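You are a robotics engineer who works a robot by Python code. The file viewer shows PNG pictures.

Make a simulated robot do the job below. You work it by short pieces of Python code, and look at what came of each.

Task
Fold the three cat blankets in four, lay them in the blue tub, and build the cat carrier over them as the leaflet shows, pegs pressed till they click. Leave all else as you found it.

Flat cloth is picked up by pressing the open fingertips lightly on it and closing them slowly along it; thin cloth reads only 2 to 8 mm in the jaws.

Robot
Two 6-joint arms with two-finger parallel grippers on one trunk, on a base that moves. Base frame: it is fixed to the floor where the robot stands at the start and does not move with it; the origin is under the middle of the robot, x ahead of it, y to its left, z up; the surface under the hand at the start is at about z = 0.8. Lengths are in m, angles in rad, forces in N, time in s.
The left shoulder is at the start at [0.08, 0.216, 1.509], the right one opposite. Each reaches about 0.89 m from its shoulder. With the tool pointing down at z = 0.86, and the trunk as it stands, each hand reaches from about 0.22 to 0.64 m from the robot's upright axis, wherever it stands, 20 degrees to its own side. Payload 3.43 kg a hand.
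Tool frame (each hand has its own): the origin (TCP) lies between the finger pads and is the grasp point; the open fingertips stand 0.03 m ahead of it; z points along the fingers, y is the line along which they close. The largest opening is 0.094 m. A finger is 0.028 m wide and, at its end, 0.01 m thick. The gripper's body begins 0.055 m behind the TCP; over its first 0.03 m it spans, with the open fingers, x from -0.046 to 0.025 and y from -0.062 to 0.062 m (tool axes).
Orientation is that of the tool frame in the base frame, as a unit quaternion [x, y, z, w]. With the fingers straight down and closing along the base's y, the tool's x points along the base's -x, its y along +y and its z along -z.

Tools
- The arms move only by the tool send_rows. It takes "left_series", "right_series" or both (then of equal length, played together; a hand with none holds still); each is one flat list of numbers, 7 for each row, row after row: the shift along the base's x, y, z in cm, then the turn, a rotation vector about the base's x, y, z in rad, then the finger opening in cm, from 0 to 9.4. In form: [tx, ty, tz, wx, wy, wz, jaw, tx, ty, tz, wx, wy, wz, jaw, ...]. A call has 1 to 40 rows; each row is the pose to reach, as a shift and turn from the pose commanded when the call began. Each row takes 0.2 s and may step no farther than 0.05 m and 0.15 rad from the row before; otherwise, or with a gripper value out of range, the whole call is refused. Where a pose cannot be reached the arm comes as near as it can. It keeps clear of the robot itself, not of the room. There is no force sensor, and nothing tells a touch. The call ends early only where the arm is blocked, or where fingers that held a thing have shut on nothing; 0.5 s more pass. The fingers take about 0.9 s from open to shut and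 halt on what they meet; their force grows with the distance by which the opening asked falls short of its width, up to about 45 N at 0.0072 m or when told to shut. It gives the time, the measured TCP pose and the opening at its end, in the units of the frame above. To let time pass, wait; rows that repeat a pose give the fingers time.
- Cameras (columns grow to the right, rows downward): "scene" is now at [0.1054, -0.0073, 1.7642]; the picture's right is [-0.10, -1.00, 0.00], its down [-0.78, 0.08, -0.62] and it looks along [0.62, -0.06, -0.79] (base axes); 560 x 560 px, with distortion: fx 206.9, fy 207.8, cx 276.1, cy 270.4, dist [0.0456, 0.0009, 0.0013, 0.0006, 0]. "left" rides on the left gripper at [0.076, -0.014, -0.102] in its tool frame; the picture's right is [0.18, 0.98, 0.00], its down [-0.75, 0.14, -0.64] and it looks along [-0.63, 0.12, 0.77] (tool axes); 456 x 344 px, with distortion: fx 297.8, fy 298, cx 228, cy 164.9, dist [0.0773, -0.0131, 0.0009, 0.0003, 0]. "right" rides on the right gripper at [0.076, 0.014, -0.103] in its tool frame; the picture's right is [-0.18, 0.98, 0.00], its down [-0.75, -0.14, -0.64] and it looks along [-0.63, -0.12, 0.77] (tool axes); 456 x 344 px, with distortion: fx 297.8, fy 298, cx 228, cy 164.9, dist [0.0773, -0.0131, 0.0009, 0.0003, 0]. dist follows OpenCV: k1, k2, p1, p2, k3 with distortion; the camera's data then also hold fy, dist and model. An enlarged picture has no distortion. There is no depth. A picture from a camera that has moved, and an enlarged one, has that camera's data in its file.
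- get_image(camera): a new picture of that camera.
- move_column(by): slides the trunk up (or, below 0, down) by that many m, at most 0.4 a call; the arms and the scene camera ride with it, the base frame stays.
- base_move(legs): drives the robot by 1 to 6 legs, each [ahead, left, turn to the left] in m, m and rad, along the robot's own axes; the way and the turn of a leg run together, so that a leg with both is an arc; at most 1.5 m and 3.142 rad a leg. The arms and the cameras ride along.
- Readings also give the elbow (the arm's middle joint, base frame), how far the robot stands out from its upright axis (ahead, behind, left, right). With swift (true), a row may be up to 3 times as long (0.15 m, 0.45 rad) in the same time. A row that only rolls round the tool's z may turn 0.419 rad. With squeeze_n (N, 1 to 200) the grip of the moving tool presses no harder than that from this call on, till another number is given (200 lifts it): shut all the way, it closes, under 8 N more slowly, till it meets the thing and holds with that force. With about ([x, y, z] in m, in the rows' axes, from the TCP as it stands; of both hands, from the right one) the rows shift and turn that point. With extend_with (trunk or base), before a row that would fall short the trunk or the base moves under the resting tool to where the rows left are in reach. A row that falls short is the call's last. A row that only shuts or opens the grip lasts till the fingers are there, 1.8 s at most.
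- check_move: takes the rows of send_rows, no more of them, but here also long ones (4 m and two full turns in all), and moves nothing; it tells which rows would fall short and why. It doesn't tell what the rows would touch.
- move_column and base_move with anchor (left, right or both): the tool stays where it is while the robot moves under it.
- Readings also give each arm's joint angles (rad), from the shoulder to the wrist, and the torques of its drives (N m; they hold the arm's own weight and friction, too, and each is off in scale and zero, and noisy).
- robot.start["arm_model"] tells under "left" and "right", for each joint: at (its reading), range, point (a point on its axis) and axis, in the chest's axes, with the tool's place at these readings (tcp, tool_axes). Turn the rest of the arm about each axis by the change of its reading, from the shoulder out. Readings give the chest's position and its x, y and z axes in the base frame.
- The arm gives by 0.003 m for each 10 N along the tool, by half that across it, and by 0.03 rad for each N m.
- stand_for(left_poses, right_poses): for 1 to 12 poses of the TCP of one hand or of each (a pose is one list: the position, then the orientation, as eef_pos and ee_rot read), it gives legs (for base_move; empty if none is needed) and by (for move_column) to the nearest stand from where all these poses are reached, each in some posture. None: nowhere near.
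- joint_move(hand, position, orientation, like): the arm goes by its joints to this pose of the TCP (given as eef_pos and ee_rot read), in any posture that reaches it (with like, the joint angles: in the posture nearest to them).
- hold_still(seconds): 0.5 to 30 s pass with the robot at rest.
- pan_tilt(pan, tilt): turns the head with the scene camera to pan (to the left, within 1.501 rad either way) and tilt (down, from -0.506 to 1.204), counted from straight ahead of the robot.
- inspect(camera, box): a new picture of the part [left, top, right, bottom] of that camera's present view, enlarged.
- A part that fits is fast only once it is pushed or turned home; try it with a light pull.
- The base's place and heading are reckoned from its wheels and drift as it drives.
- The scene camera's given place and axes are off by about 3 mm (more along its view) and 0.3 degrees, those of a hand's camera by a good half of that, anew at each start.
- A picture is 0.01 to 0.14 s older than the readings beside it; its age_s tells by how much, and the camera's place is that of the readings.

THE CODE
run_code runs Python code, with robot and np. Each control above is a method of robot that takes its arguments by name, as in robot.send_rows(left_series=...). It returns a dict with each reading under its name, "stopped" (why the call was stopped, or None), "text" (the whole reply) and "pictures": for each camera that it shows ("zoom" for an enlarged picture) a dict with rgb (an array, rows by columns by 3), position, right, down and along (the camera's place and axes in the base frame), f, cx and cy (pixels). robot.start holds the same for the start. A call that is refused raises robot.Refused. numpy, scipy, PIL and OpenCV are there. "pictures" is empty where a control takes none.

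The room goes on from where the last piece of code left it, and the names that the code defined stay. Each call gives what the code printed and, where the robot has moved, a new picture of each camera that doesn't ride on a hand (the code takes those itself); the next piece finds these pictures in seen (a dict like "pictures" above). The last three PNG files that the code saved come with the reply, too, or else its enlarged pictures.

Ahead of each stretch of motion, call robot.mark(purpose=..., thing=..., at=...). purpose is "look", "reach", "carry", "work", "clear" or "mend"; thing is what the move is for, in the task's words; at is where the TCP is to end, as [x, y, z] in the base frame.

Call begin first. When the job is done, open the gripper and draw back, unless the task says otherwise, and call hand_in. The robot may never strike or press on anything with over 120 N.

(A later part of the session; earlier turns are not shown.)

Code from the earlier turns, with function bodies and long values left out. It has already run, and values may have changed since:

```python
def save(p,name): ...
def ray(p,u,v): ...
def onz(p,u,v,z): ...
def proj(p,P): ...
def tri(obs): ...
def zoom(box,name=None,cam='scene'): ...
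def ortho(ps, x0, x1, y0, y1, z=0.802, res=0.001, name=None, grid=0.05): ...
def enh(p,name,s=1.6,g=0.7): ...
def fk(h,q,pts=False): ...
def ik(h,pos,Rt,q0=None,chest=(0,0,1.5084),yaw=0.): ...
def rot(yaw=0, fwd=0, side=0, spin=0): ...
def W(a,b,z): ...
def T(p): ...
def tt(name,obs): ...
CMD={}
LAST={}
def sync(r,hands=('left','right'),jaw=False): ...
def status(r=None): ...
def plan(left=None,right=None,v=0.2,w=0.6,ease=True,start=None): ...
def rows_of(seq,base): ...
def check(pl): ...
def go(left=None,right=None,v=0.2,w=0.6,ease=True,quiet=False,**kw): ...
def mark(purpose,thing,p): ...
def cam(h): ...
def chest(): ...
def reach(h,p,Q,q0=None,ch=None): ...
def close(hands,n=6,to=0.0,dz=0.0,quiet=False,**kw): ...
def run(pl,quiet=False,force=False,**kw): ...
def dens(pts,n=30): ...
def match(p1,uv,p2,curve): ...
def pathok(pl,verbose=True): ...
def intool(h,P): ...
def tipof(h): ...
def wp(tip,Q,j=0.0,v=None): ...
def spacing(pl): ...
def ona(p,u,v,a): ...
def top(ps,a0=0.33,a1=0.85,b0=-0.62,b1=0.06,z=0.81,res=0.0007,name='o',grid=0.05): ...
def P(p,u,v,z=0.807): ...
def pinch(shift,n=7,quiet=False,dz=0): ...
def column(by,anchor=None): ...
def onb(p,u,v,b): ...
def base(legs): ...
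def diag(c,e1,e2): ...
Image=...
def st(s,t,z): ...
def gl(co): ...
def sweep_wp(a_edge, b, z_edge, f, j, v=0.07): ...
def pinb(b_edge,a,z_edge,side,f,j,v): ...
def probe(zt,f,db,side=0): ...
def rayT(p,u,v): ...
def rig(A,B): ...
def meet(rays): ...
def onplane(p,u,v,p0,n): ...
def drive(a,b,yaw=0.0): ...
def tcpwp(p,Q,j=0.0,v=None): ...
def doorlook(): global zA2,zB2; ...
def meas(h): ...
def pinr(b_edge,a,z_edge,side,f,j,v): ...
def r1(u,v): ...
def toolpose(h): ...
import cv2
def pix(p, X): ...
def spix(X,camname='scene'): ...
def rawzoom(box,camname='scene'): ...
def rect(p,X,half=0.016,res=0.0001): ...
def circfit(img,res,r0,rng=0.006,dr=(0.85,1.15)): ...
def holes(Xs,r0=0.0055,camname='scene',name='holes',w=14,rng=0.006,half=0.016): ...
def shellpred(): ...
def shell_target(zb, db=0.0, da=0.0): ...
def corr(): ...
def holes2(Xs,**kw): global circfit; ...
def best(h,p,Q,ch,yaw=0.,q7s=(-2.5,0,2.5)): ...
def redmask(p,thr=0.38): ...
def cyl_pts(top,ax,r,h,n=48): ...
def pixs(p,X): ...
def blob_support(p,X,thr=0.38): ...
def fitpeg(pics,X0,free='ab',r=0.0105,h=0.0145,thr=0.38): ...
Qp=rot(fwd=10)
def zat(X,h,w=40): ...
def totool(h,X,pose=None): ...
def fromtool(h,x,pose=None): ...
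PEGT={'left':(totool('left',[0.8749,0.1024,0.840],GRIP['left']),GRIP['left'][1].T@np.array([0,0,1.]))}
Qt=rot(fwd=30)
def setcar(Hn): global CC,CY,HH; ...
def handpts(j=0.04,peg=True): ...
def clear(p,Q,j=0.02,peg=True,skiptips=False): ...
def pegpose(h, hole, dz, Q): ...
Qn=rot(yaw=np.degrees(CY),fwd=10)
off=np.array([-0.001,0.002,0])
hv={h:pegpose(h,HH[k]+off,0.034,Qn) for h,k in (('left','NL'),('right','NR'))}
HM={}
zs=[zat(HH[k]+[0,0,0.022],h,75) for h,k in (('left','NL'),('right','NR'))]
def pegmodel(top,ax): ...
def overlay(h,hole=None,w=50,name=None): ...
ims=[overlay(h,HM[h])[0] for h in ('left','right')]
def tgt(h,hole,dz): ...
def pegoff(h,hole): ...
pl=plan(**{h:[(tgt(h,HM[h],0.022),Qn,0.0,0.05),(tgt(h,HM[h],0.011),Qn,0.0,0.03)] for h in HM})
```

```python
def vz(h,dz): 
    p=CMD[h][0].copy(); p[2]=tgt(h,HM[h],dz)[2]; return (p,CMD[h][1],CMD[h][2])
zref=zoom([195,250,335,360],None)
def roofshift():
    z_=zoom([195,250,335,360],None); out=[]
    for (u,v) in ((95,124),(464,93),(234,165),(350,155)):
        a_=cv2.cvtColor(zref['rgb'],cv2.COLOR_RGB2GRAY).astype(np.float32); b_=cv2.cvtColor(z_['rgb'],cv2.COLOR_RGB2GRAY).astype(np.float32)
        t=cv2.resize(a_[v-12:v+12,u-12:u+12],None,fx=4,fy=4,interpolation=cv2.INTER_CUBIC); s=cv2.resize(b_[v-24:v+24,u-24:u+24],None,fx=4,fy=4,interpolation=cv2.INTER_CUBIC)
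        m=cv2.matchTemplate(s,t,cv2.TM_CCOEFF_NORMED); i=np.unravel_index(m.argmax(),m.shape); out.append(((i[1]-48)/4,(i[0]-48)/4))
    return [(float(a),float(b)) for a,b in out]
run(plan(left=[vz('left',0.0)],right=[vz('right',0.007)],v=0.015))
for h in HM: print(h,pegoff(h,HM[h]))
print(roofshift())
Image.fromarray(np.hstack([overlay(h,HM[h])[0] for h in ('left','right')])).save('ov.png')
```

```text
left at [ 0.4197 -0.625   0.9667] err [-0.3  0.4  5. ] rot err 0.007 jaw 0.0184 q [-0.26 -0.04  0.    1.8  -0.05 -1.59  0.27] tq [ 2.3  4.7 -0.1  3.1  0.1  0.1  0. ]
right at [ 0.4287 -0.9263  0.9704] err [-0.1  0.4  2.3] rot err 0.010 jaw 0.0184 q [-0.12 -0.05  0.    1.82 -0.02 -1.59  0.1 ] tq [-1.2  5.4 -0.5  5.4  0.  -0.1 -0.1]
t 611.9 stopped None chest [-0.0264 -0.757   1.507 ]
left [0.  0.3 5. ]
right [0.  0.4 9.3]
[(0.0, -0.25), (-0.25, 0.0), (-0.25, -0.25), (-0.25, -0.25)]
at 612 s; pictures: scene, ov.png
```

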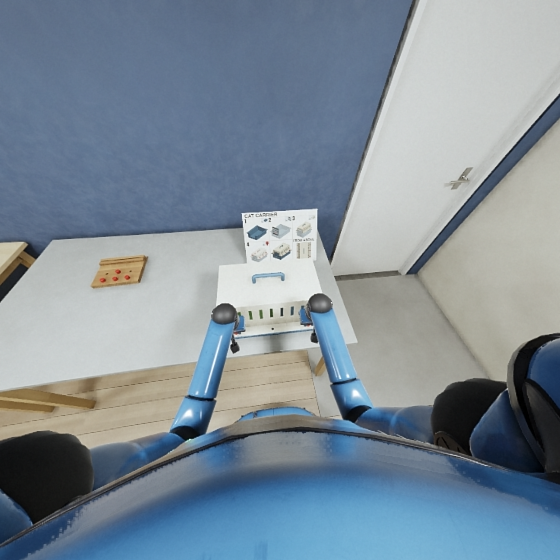

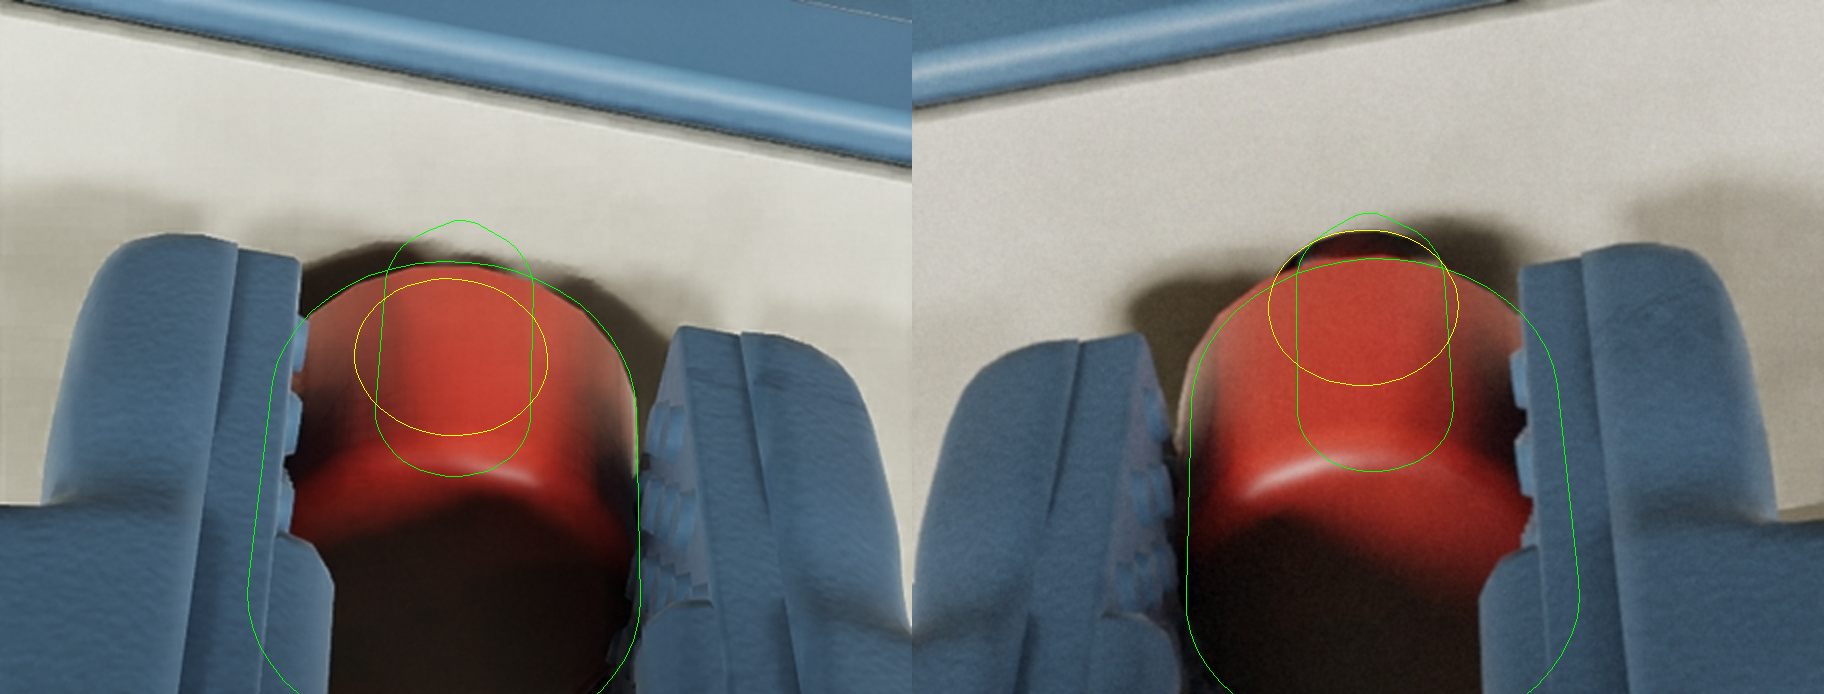

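```python
run(plan(left=[vz('left',-0.004)],v=0.015))
for h in HM: print(h,pegoff(h,HM[h]))
print(roofshift())
Image.fromarray(np.hstack([overlay(h,HM[h])[0] for h in ('left','right')])).save('ov.png')
```

```text
left at [ 0.4198 -0.6251  0.9633] err [-0.1  0.3  5.6] rot err 0.007 jaw 0.0184 q [-0.26 -0.04  0.    1.79 -0.05 -1.58  0.27] tq [ 2.4  4.6 -0.2  2.7  0.2  0.1  0. ]
right at [ 0.4286 -0.9263  0.9702] err [-0.2  0.4  2.1] rot err 0.010 jaw 0.0184 q [-0.12 -0.05  0.    1.82 -0.02 -1.59  0.1 ] tq [-0.8  6.2 -0.6  6.3  0.  -0.3 -0. ]
t 612.8 stopped None chest [-0.0263 -0.7569  1.5069]
left [0.1 0.2 1.6]
right [-0.1  0.4  9.1]
[(0.0, -0.25), (-0.25, 0.0), (0.0, -0.5), (-0.25, -0.5)]
at 613 s; pictures: scene, ov.png
```

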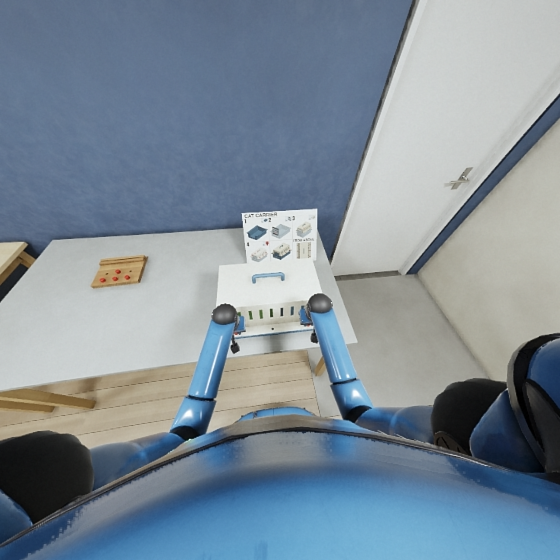

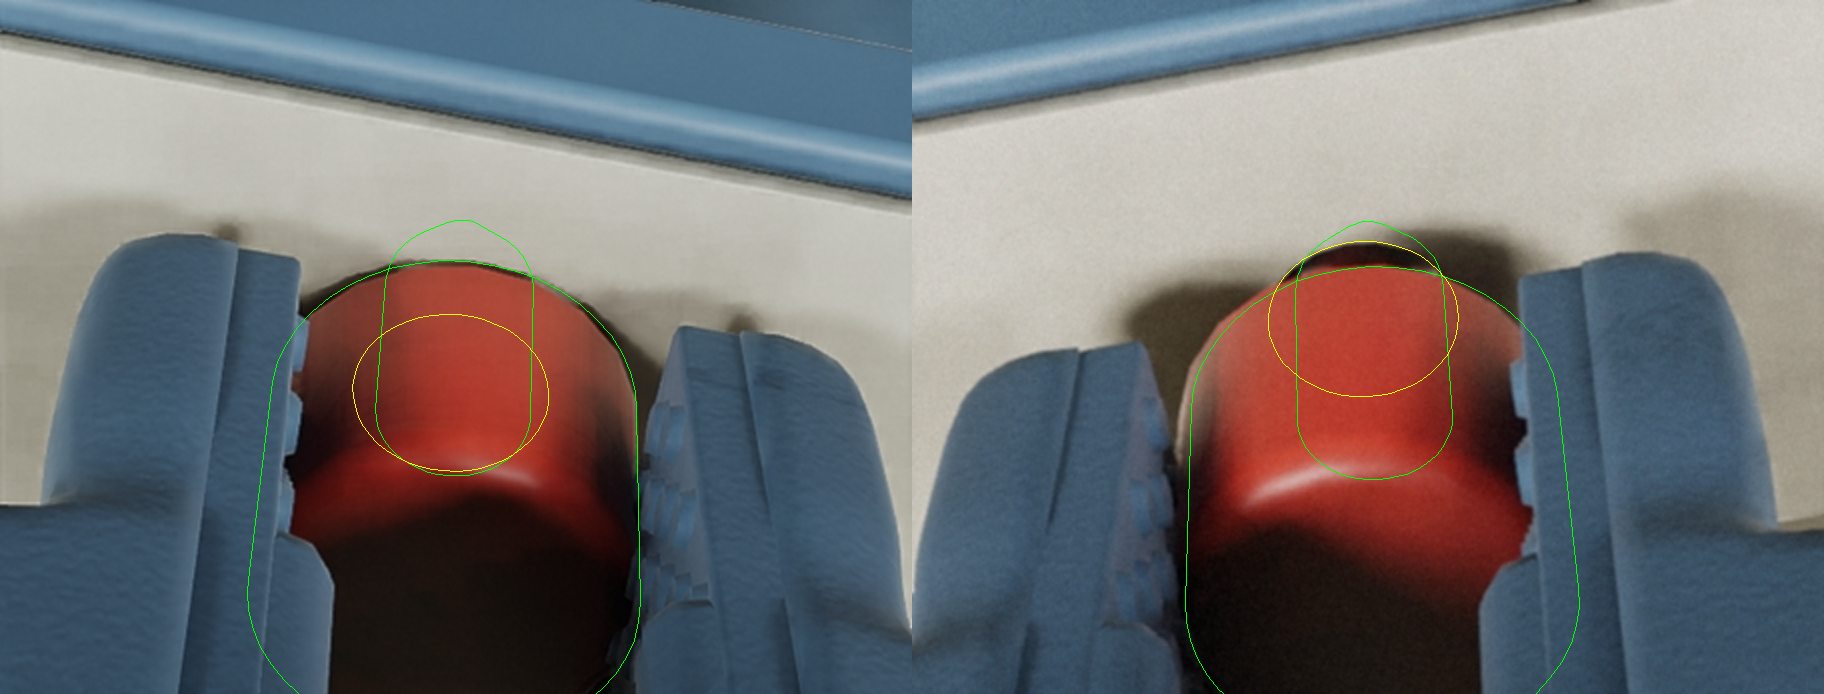

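```python
run(plan(left=[vz('left',-0.0075)],v=0.015))
for h in HM: print(h,pegoff(h,HM[h]))
print(roofshift())
Image.fromarray(np.hstack([overlay(h,HM[h])[0] for h in ('left','right')])).save('ov.png')
```

```text
left at [ 0.42  -0.625  0.962] err [0.  0.4 7.8] rot err 0.007 jaw 0.0184 q [-0.26 -0.04  0.    1.79 -0.05 -1.57  0.28] tq [ 1.7  1.9  0.   1.5  0.3 -0.3  0.1]
right at [ 0.4286 -0.9263  0.9702] err [-0.2  0.4  2.1] rot err 0.011 jaw 0.0184 q [-0.12 -0.05  0.    1.82 -0.02 -1.59  0.1 ] tq [-0.9  6.2 -0.5  6.1  0.  -0.3 -0. ]
t 613.4 stopped None chest [-0.0266 -0.757   1.507 ]
left [0.3 0.4 0.3]
right [-0.1  0.5  9.1]
[(0.0, -0.25), (-0.25, 0.0), (-0.25, -0.5), (-0.5, -0.5)]
at 613 s; pictures: scene, ov.png
```

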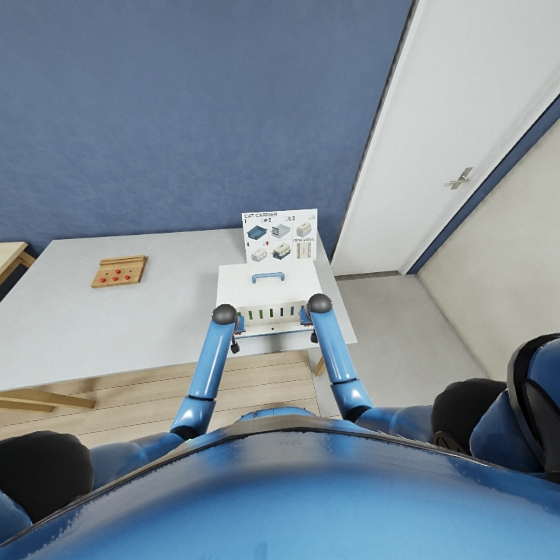

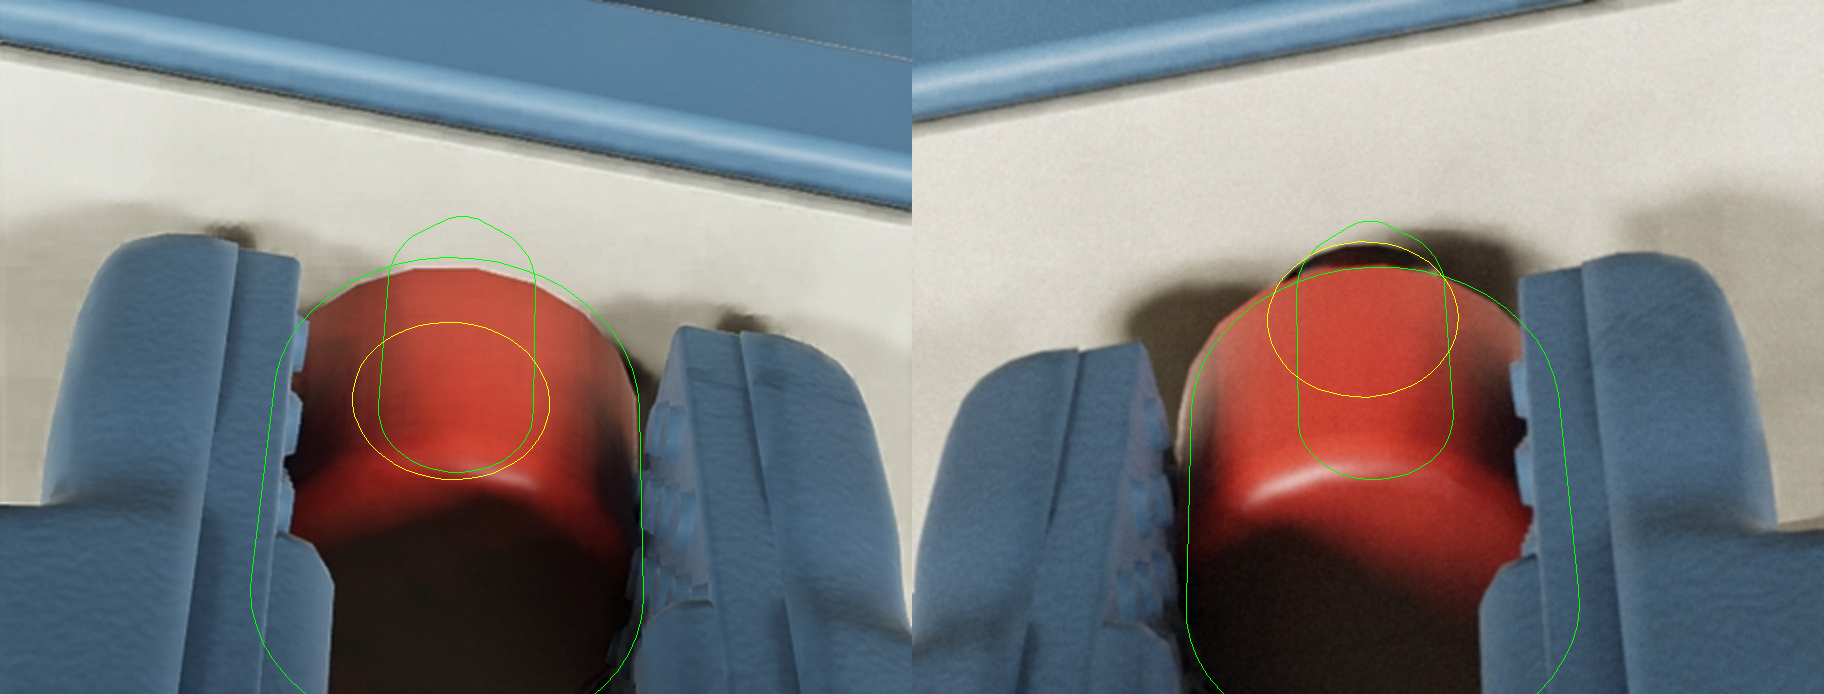

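```python
run(plan(left=[vz('left',0.004)],right=[vz('right',-0.0075)],v=0.015))
for h in HM: print(h,pegoff(h,HM[h]))
print(roofshift())
Image.fromarray(np.hstack([overlay(h,HM[h])[0] for h in ('left','right')])).save('ov.png')
```

```text
left at [ 0.4193 -0.6249  0.9622] err [-0.7  0.5 -3.5] rot err 0.006 jaw 0.0184 q [-0.26 -0.04  0.    1.79 -0.04 -1.58  0.27] tq [ 3.   8.7 -0.1  9.3 -0.5 -0.5  0. ]
right at [ 0.4294 -0.9262  0.9617] err [0.6 0.5 8.1] rot err 0.010 jaw 0.0184 q [-0.12 -0.05  0.    1.8  -0.02 -1.57  0.1 ] tq [-0.8  1.9 -0.9  1.  -0.2 -0.1  0. ]
t 615.1 stopped None chest [-0.0255 -0.7562  1.5069]
left [-0.5  0.4  0.5]
right [0.7 0.5 0.6]
[(-0.25, 0.5), (0.0, 0.0), (0.0, 0.25), (0.0, 0.0)]
at 615 s; pictures: scene, ov.png
```

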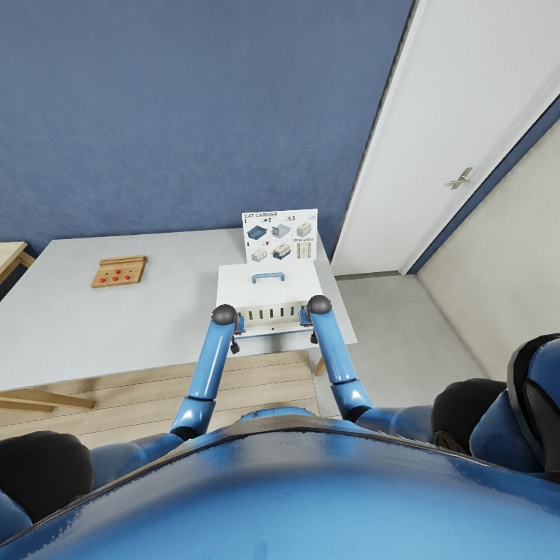

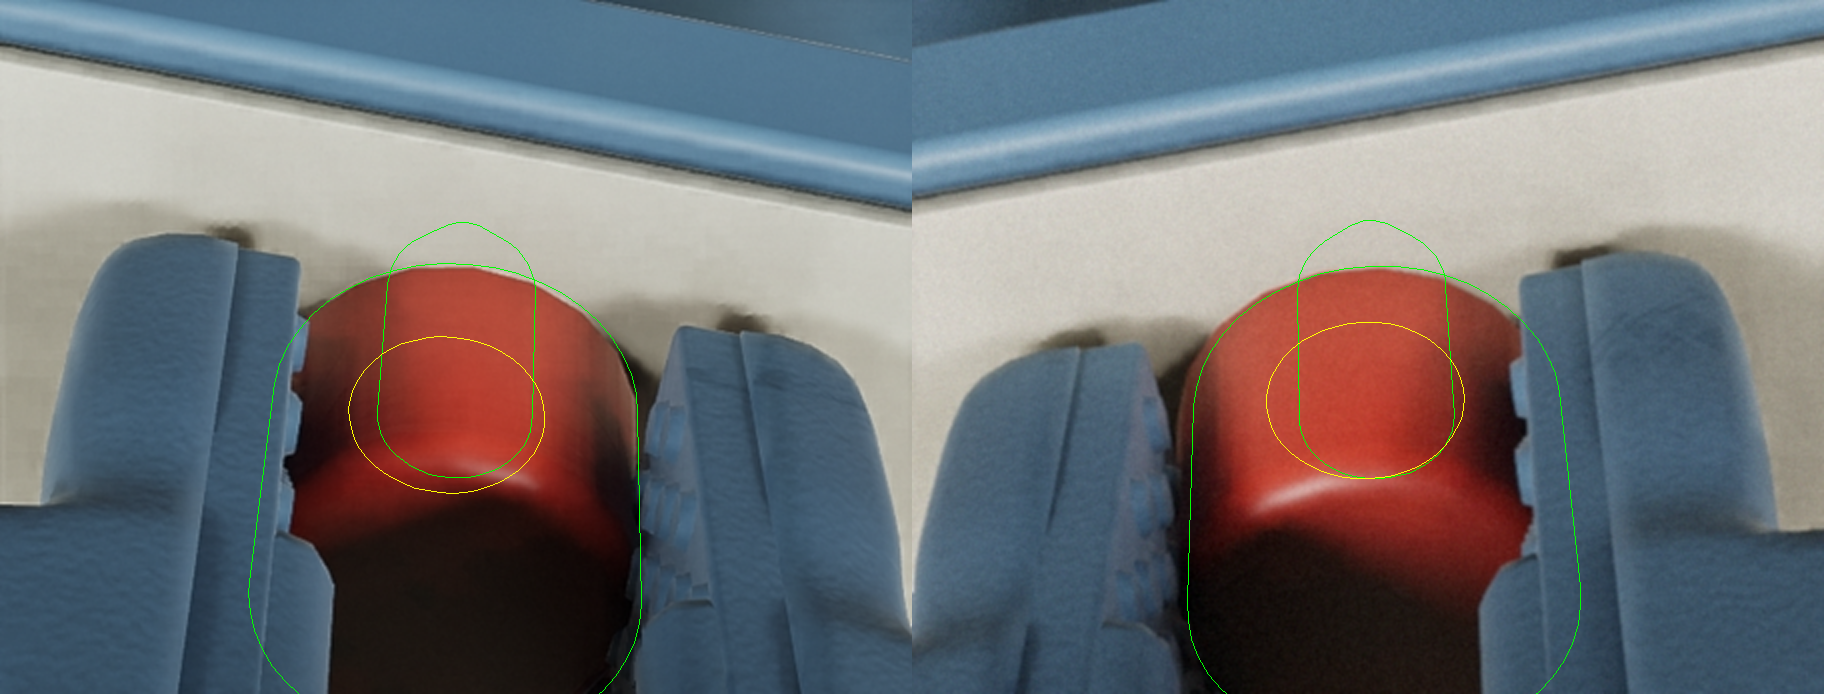

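```python
run(plan(left=[vz('left',-0.002)],right=[vz('right',0.004)],v=0.02))
for h in HM: print(h,pegoff(h,HM[h]))
print(roofshift())
Image.fromarray(np.hstack([overlay(h,HM[h])[0] for h in ('left','right')])).save('ov.png')
```

```text
left at [ 0.4195 -0.6252  0.9622] err [-0.4  0.2  2.5] rot err 0.005 jaw 0.0184 q [-0.26 -0.04  0.    1.79 -0.04 -1.59  0.28] tq [ 2.6  7.9  0.1  5.4 -0.1  0.6  0. ]
right at [ 0.4295 -0.9262  0.9618] err [ 0.7  0.5 -3.3] rot err 0.008 jaw 0.0184 q [-0.12 -0.05  0.    1.8  -0.02 -1.57  0.1 ] tq [-0.6  8.6 -0.7 10.1  0.  -0.6 -0.1]
t 616.4 stopped None chest [-0.024  -0.7571  1.5068]
left [-0.5  0.2  0.5]
right [0.8 0.5 0.7]
[(-0.75, 0.75), (0.25, 0.0), (-0.5, 0.75), (-0.25, 0.5)]
at 616 s; pictures: scene, ov.png
```

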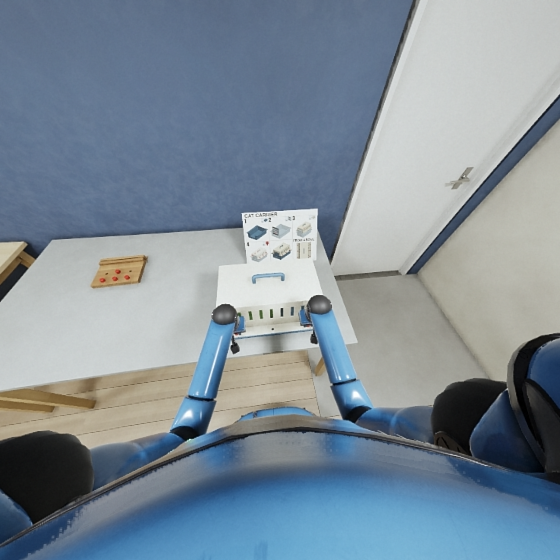

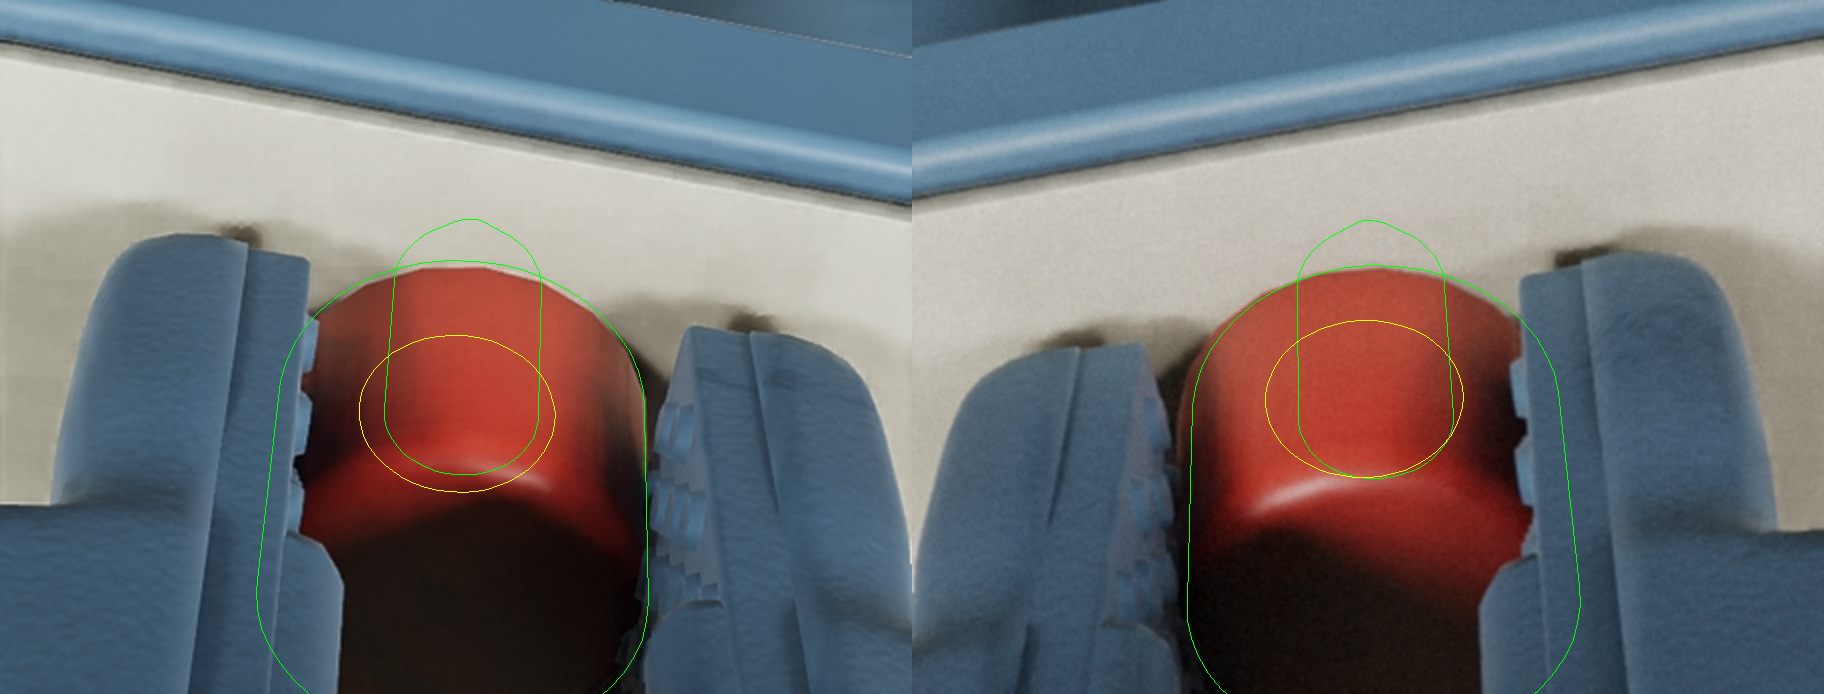

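```python
c,_y=chest()
TLv={'left':np.array([c[0]+0.47,c[1]+0.15,1.165]),'right':np.array([c[0]+0.47,c[1]-0.15,1.165])}
W_={}
for h in HM:
    p=vz(h,0.001)[0]
    W_[h]=[(p,Qn,0.016,0.05),(p,Qn,0.036),(p+[0,0,0.001],Qn,0.038),(p+[-0.005,0,0.03],Qn,0.038,0.12),(np.array([p[0]-0.016,p[1]*0.6+TLv[h][1]*0.4,1.085]),rot(fwd=20),0.038,0.22),(TLv[h],Qt,0.038,0.22)]
pl=plan(**W_); pathok(pl)
for h in pl: print(h,[round(clear(*x[:2],j=0.04,peg=False,skiptips=x[0][2]<1.0),3) for x in pl[h]],[round(x[2],3) for x in pl[h][:9]],[round(x[0][2],3) for x in pl[h][:9]])
```

```text
left 11 worst 0.0000 end [-0.24  0.02  0.    2.33 -0.12 -1.84  0.17] min [-0.28 -0.1   0.    1.79 -0.12 -1.84  0.17] max [-0.24  0.02  0.    2.33 -0.05 -1.58  0.28]
right 11 worst 0.0000 end [-0.21  0.01  0.    2.34 -0.11 -1.84  0.16] min [-0.21 -0.1   0.    1.8  -0.11 -1.84  0.1 ] max [-0.12  0.01  0.    2.34 -0.02 -1.58  0.17]
left [0.009, 0.01, 0.01, 0.01, 0.014, 0.024, 0.036, 0.044, 0.06, 0.074, 0.08] [0.004, 0.015, 0.032, 0.037, 0.038, 0.038, 0.038, 0.038, 0.038] [np.float64(0.961), np.float64(0.963), np.float64(0.963), np.float64(0.963), np.float64(0.976), np.float64(1.007), np.float64(1.05), np.float64(1.093), np.float64(1.131)]
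right [0.009, 0.009, 0.009, 0.009, 0.013, 0.023, 0.035, 0.044, 0.061, 0.077, 0.082] [0.004, 0.015, 0.032, 0.037, 0.038, 0.038, 0.038, 0.038, 0.038] [np.float64(0.964), np.float64(0.962), np.float64(0.962), np.float64(0.963), np.float64(0.975), np.float64(1.007), np.float64(1.05), np.float64(1.093), np.float64(1.131)]
at 616 s; pictures: none, as the robot has not moved
```

```python
mark('clear','pegs',TLv['left'])
run(plan(**{h:[(vz(h,0.001)[0],Qn,0.038)] for h in HM},ease=False))
assert min(LAST['r'][h+'_gripper_width'] for h in HM)>0.027
pl=plan(**{h:W_[h][3:] for h in HM}); run(pl)
z=zoom([205,305,325,350],None); enh(z,'car',2,1.0)
```

```text
left at [ 0.4204 -0.6251  0.9625] err [ 0.5  0.2 -0.2] rot err 0.006 jaw 0.0383 q [-0.26 -0.04  0.    1.79 -0.05 -1.59  0.27] tq [ 2.3  8.4 -0.1  7.  -0.2  0.3  0.1]
right at [ 0.4288 -0.9271  0.9621] err [-0.  -0.4  0. ] rot err 0.005 jaw 0.0383 q [-0.12 -0.05  0.    1.8  -0.01 -1.58  0.1 ] tq [-1.2  7.8 -0.5  7.5 -0.   0.1 -0. ]
t 617.7 stopped None chest [-0.0243 -0.7568  1.5069]
left at [ 0.4458 -0.6072  1.1657] err [-0.2 -0.1  0.7] rot err 0.003 jaw 0.0383 q [-0.23  0.03  0.    2.33 -0.11 -1.84  0.17] tq [ 3.   8.3 -0.   6.2 -0.2  0.8  0. ]
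right at [ 0.4455 -0.9069  1.1653] err [-0.4  0.1  0.3] rot err 0.004 jaw 0.0383 q [-0.21  0.01  0.    2.34 -0.12 -1.84  0.16] tq [-1.1  7.4 -0.3  6.2 -0.1  0.6 -0. ]
t 619.7 stopped None chest [-0.0251 -0.7568  1.5069]
at 620 s; pictures: scene, car.png
```

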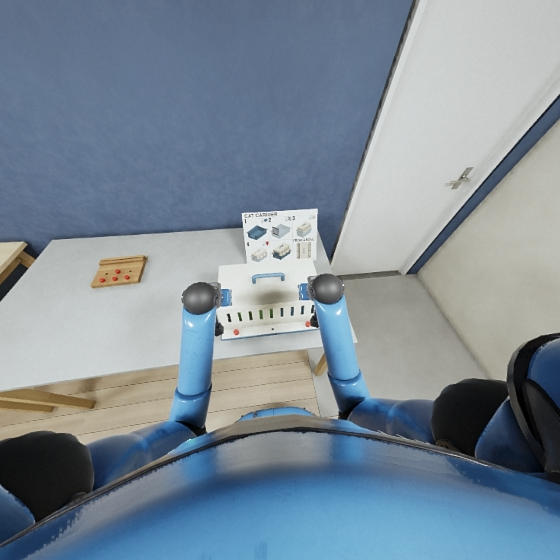

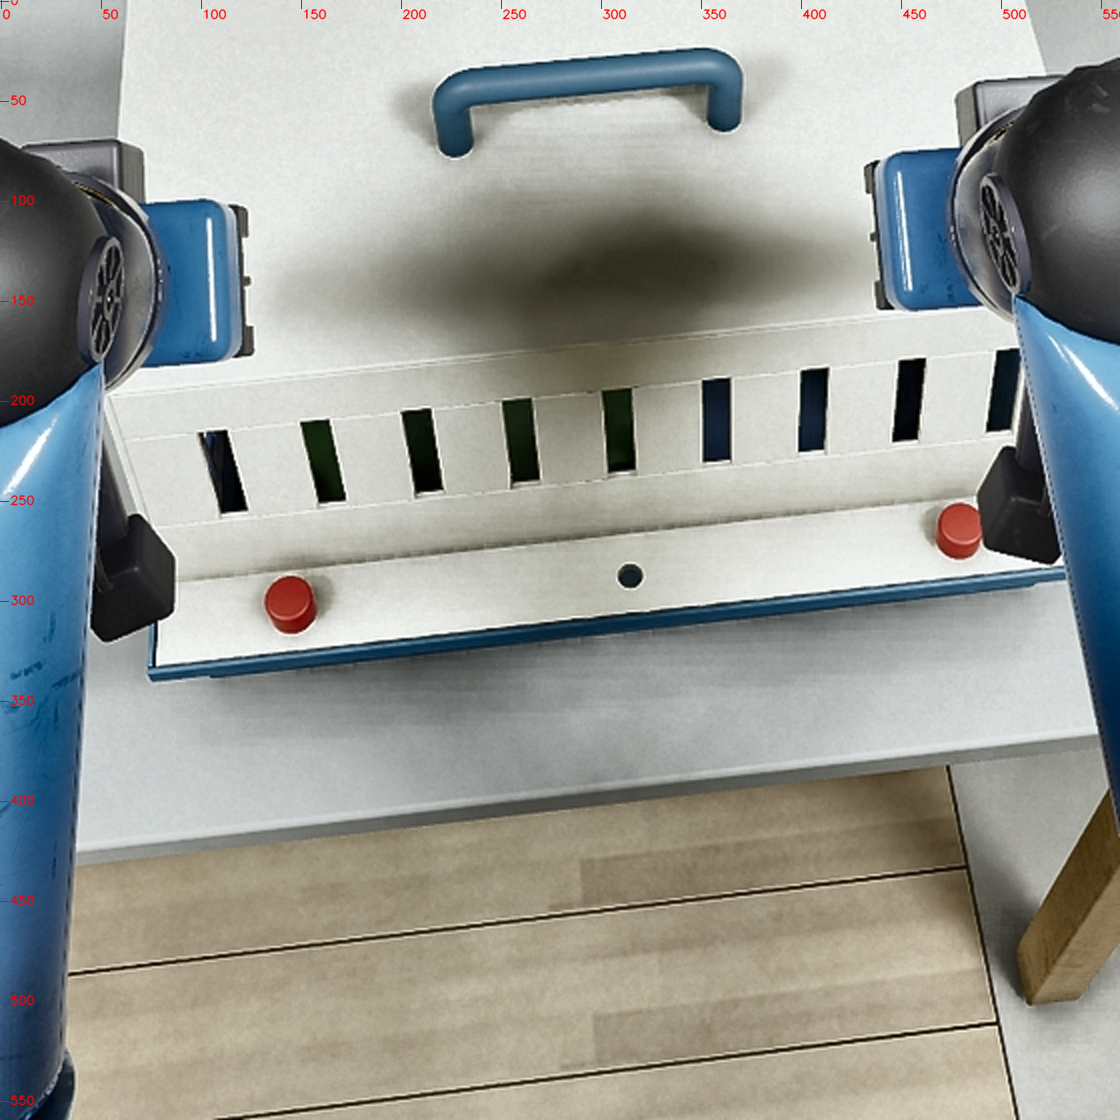

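```python
print(LAST['r']['stands out'])
print(LAST['r']['text'][-900:])
for u,v in ((514,502),(538,500),(509,478)): print(P(z,u,v,0.0))
print('table edge',P(z,100,421,0.8005),P(z,500,372,0.8005))
zb=zoom([225,330,365,440],None); enh(zb,'base',2,1.0)
```

```text
[0.5, 0.41, 0.36, 0.38]
t_gripper_width: 0.0383
left_joint angles: [-0.234, 0.026, 0.0, 2.327, -0.112, -1.836, 0.166]
left_joint torques: [2.96, 8.33, -0.01, 6.24, -0.2, 0.79, 0.02]
left_elbow: [0.022, -0.559, 1.146]
right_eef_pos: [0.3175, -0.9593, 1.1653]
right_ee_rot: [0.065, 0.963, -0.019, 0.259]
right_gripper_width: 0.0383
right_joint angles: [-0.213, 0.012, 0.0, 2.34, -0.119, -1.836, 0.162]
right_joint torques: [-1.1, 7.44, -0.3, 6.21, -0.08, 0.65, -0.01]
right_elbow: [-0.035, -0.9669, 1.145]
left joints allow a turn about the tool's z of: [3.142, -2.793]
right joints allow a turn about the tool's z of: [2.793, -3.142]
trunk travel left (down, up): [-0.838, 0.002]
robot x, y, heading: [-0.1325, -0.7422, -0.121]
stands out: [0.5, 0.41, 0.36, 0.38]
chest position: [-0.1282, -0.7463, 1.5069]
chest axes: [[0.992, -0.126, 0.0002], [0.126, 0.992, -0.0001], [-0.0002, 0.0001, 1.0]]
head pan, tilt: [-0.096, 0.904]
[ 0.4136 -1.0949  0.    ]
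[ 0.4132 -1.1352  0.    ]
[ 0.4507 -1.0939  0.    ]
table edge [ 0.3647 -0.5668  0.8005] [ 0.3777 -0.9538  0.8005]
at 620 s; pictures: base.png
```

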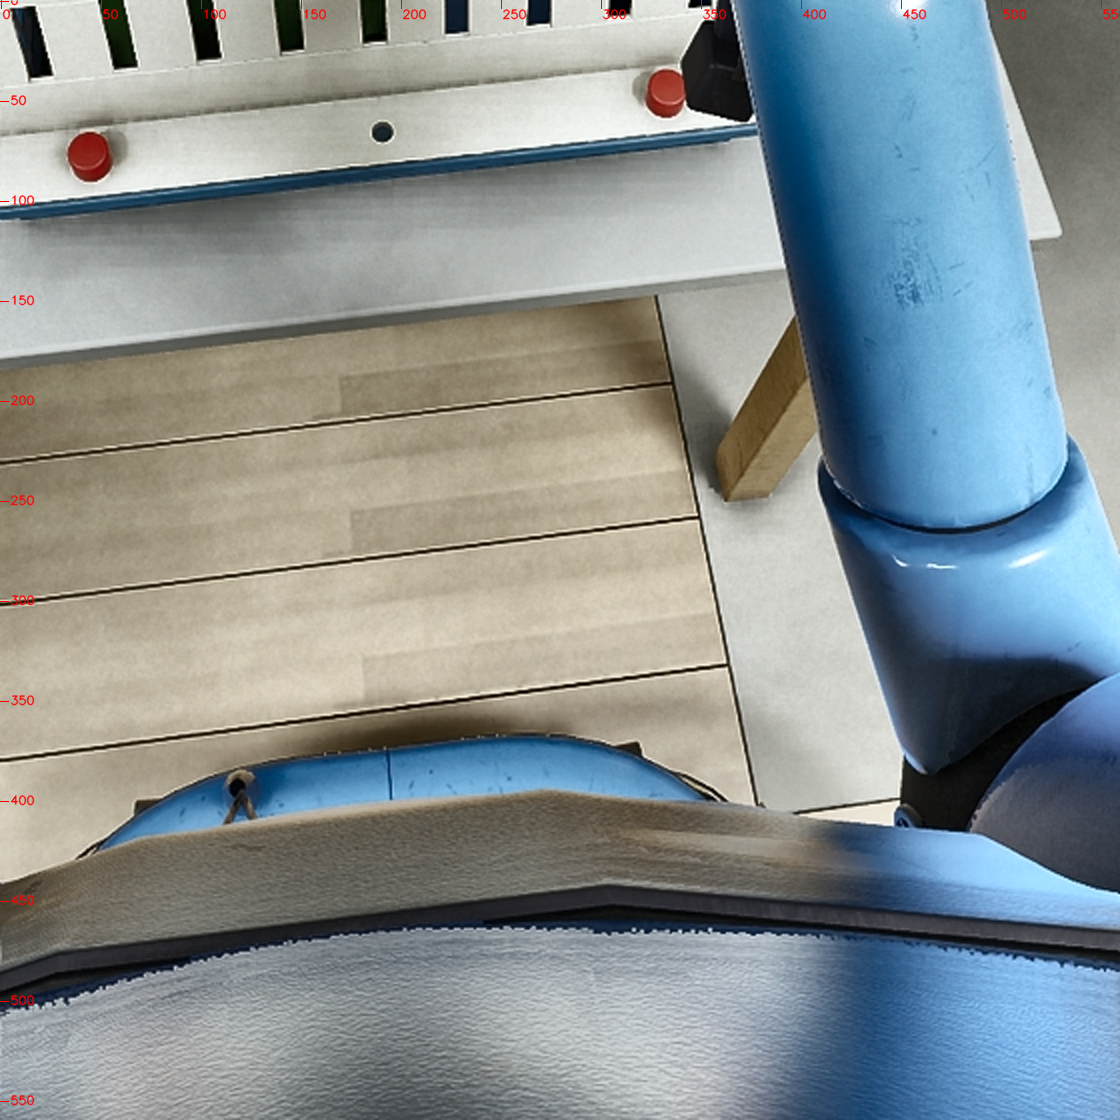

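```python
c,_y=chest()
for zz in (0.1,0.25,0.35): print(zz,[np.round(P(zb,u,v,zz)[:2]-c[:2],3) for u,v in ((193,373),(318,372),(68,400),(362,400))])
print('leg edge',[np.round(ona(zb,u,v,0.4136),3) for u,v in ((362,250),(380,218),(398,186))])
mark('reach','pegs',(0.82,0.1,0.86))
drive(0.212,0.04)
column(-0.085)
zr=zoom([228,255,298,315],None); enh(zr,'rack',2,1.0)
```

```text
0.1 [array([0.259, 0.001]), array([ 0.243, -0.208]), array([0.239, 0.209]), array([ 0.198, -0.273])]
0.25 [array([0.245, 0.001]), array([ 0.23 , -0.189]), array([0.227, 0.19 ]), array([ 0.19 , -0.249])]
0.35 [array([0.236, 0.   ]), array([ 0.222, -0.177]), array([0.219, 0.177]), array([ 0.184, -0.233])]
leg edge [array([ 0.414, -1.093,  0.004]), array([ 0.414, -1.088,  0.247]), array([ 0.414, -1.084,  0.438])]
left at [0.6806 0.1859 1.1652] err [0. 0. 0.] rot err 0.000 jaw 0.0383 q [-0.23  0.02  0.    2.33 -0.11 -1.83  0.17] tq [ 2.5  8.8  0.1  5.8 -0.2  0.7  0. ]
right at [ 0.6792 -0.114   1.1649] err [0. 0. 0.] rot err 0.000 jaw 0.0383 q [-0.21  0.01  0.    2.34 -0.12 -1.84  0.16] tq [-0.8  7.2 -0.5  6.5 -0.1  0.6  0. ]
t 624.5 stopped None chest [0.2094 0.038  1.507 ]
[0.2104, 0.0093, -0.128] (array([0.2094, 0.038 , 1.507 ]), np.float64(0.006629201071137347))
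stopped None
left at [0.6814 0.1862 1.0808] err [0.8 0.3 0.8] rot err 0.000 jaw 0.0383 q [-0.23  0.03  0.    2.33 -0.11 -1.84  0.16] tq [ 2.6  8.4  0.   5.6 -0.1  0.8  0. ]
right at [ 0.68   -0.1145  1.0802] err [ 0.8 -0.5  0.5] rot err 0.000 jaw 0.0383 q [-0.21  0.01  0.    2.34 -0.12 -1.84  0.16] tq [-0.5  7.  -0.7  6.2 -0.   0.6  0. ]
t 626.1 stopped None chest [0.21   0.0379 1.4218]
at 626 s; pictures: scene, rack.png
```

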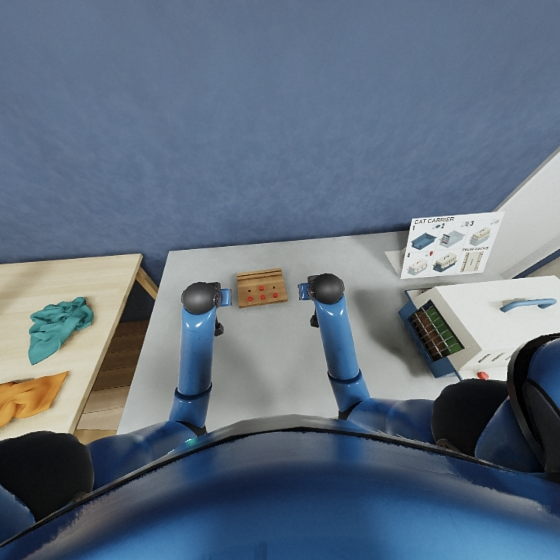

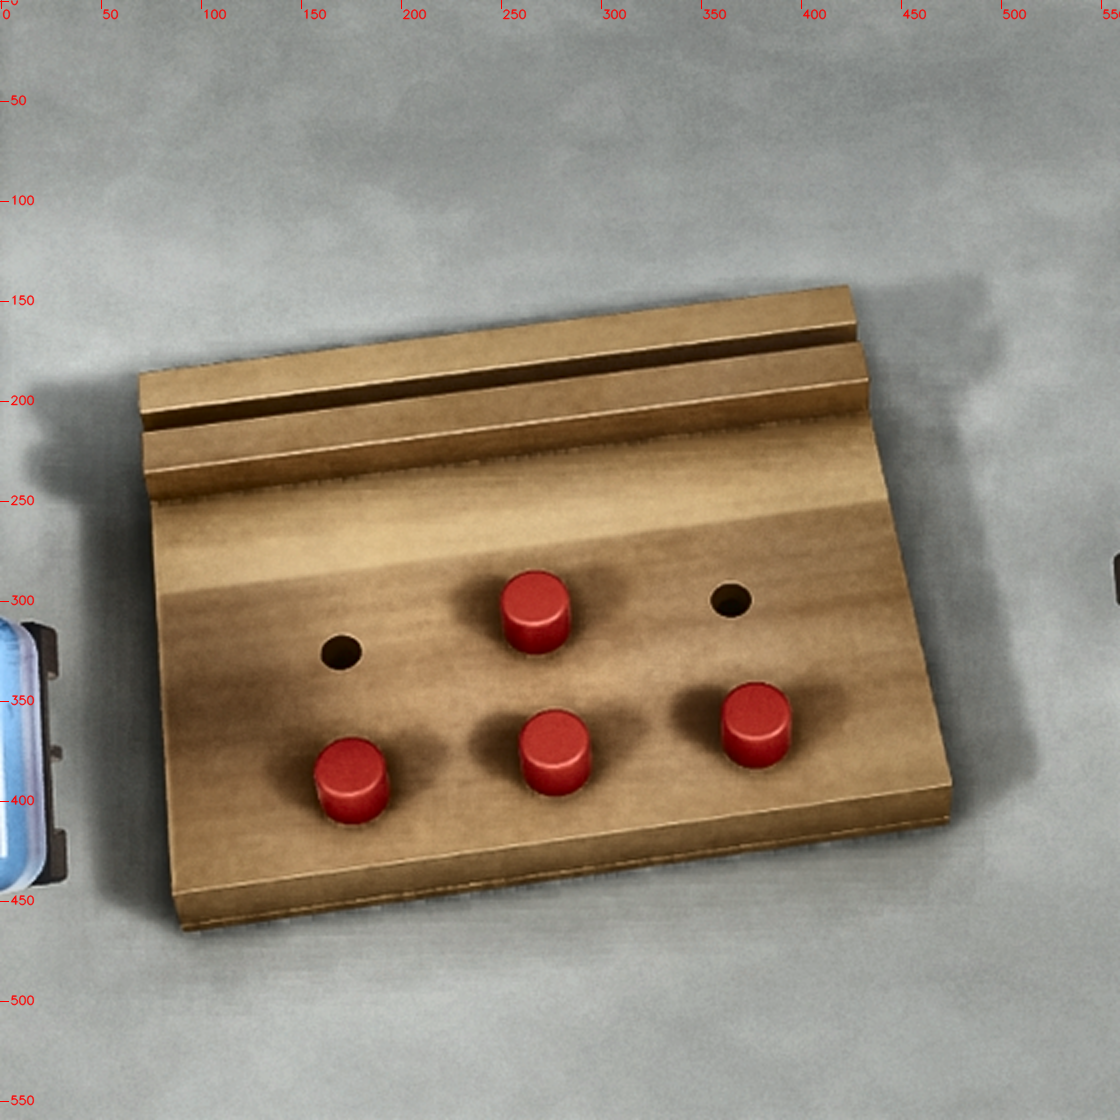

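```python
OFF={'left':np.array([0.0012,0.0003,0.0]),'right':np.array([0.003,-0.0006,0.0005])}
JY={'left':-0.00095,'right':-0.0014}
PG={}
for nm,u,v in (('FM',267,298),('NL',175,383),('NM',277,369),('NR',378,356)):
    s,e=fitpeg([zr],P(zr,u,v,0.840),'ab',r=0.0104,h=0.015); PG[nm]=s[:3]; print(nm,s[:3],round(e,2))
def griptip(h,k): 
    X=PG[k]+OFF[h]; return X+[0.001,-JY[h],-0.010]
gl=griptip('left','NL'); gr=griptip('right','NR'); print(gl,gr)
pl=plan(left=[wp(gl+[-0.012,0.003,0.05],rot(fwd=11),0.038,0.25),wp(gl+[-0.001,0,0.018],Qp,0.038,0.14),wp(gl,Qp,0.038,0.08)],
        right=[wp(gr+[-0.03,-0.045,0.08],rot(fwd=14),0.038),wp(gr+[-0.014,-0.037,0.058],rot(fwd=11),0.038),wp(gr+[-0.01,-0.035,0.052],Qp,0.038)])
pathok(pl); print([np.round(x[0]+0.03*x[1][:,2]-gl,3) for x in pl['left'][-5:]])
mark('reach','peg',gl-0.03*Qp[:,2]); run(pl)
X=PG['NL']+OFF['left']; z1=zat(X-[0,0,0.005],'left',60); sL=fitpeg([z1],X,'ab',r=0.0104,h=0.015,thr=0.3); print(sL,totool('left',sL[0][:3])); enh(z1,'z1',2,1.0)
```

```text
FM [0.8736 0.0527 0.84  ] 0.14
NL [0.8197 0.1089 0.84  ] 0.16
NM [0.8239 0.0492 0.84  ] 0.13
NR [ 0.828  -0.0105  0.84  ] 0.18
[0.8219 0.1101 0.83  ] [ 0.832  -0.0097  0.8305]
left 11 worst 0.0000 end [-0.29  0.47  0.    1.04 -0.05 -1.35  0.29] min [-0.3   0.03  0.    1.04 -0.11 -1.82  0.17] max [-0.24  0.47  0.    2.29 -0.05 -1.35  0.29]
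right 11 worst 0.0000 end [-0.26  0.44  0.    1.26 -0.05 -1.53  0.26] min [-0.26  0.02  0.    1.26 -0.12 -1.82  0.17] max [-0.22  0.44  0.    2.31 -0.05 -1.53  0.26]
[array([-0.01 ,  0.002,  0.046]), array([-0.002,  0.   ,  0.024]), array([-0.   ,  0.   ,  0.009]), array([-0.   ,  0.   ,  0.002]), array([0., 0., 0.])]
left at [0.8171 0.1103 0.8592] err [ 0.4  0.2 -0.3] rot err 0.003 jaw 0.0383 q [-0.29  0.48  0.    1.04 -0.05 -1.34  0.29] tq [ 2.8 17.7 -0.   6.8 -0.1  0.4  0. ]
right at [ 0.8172 -0.0446  0.9121] err [0.4 0.  0.1] rot err 0.005 jaw 0.0383 q [-0.26  0.44  0.    1.25 -0.04 -1.53  0.26] tq [-1.3 15.  -0.7  7.6  0.   0.1 -0. ]
t 628.6 stopped None chest [0.2097 0.038  1.4218]
(array([0.8205, 0.1101, 0.84  , 0.0104, 0.015 ]), 0.25168600463373386) [-0.     -0.0002  0.0195]
at 629 s; pictures: scene, z1.png
```

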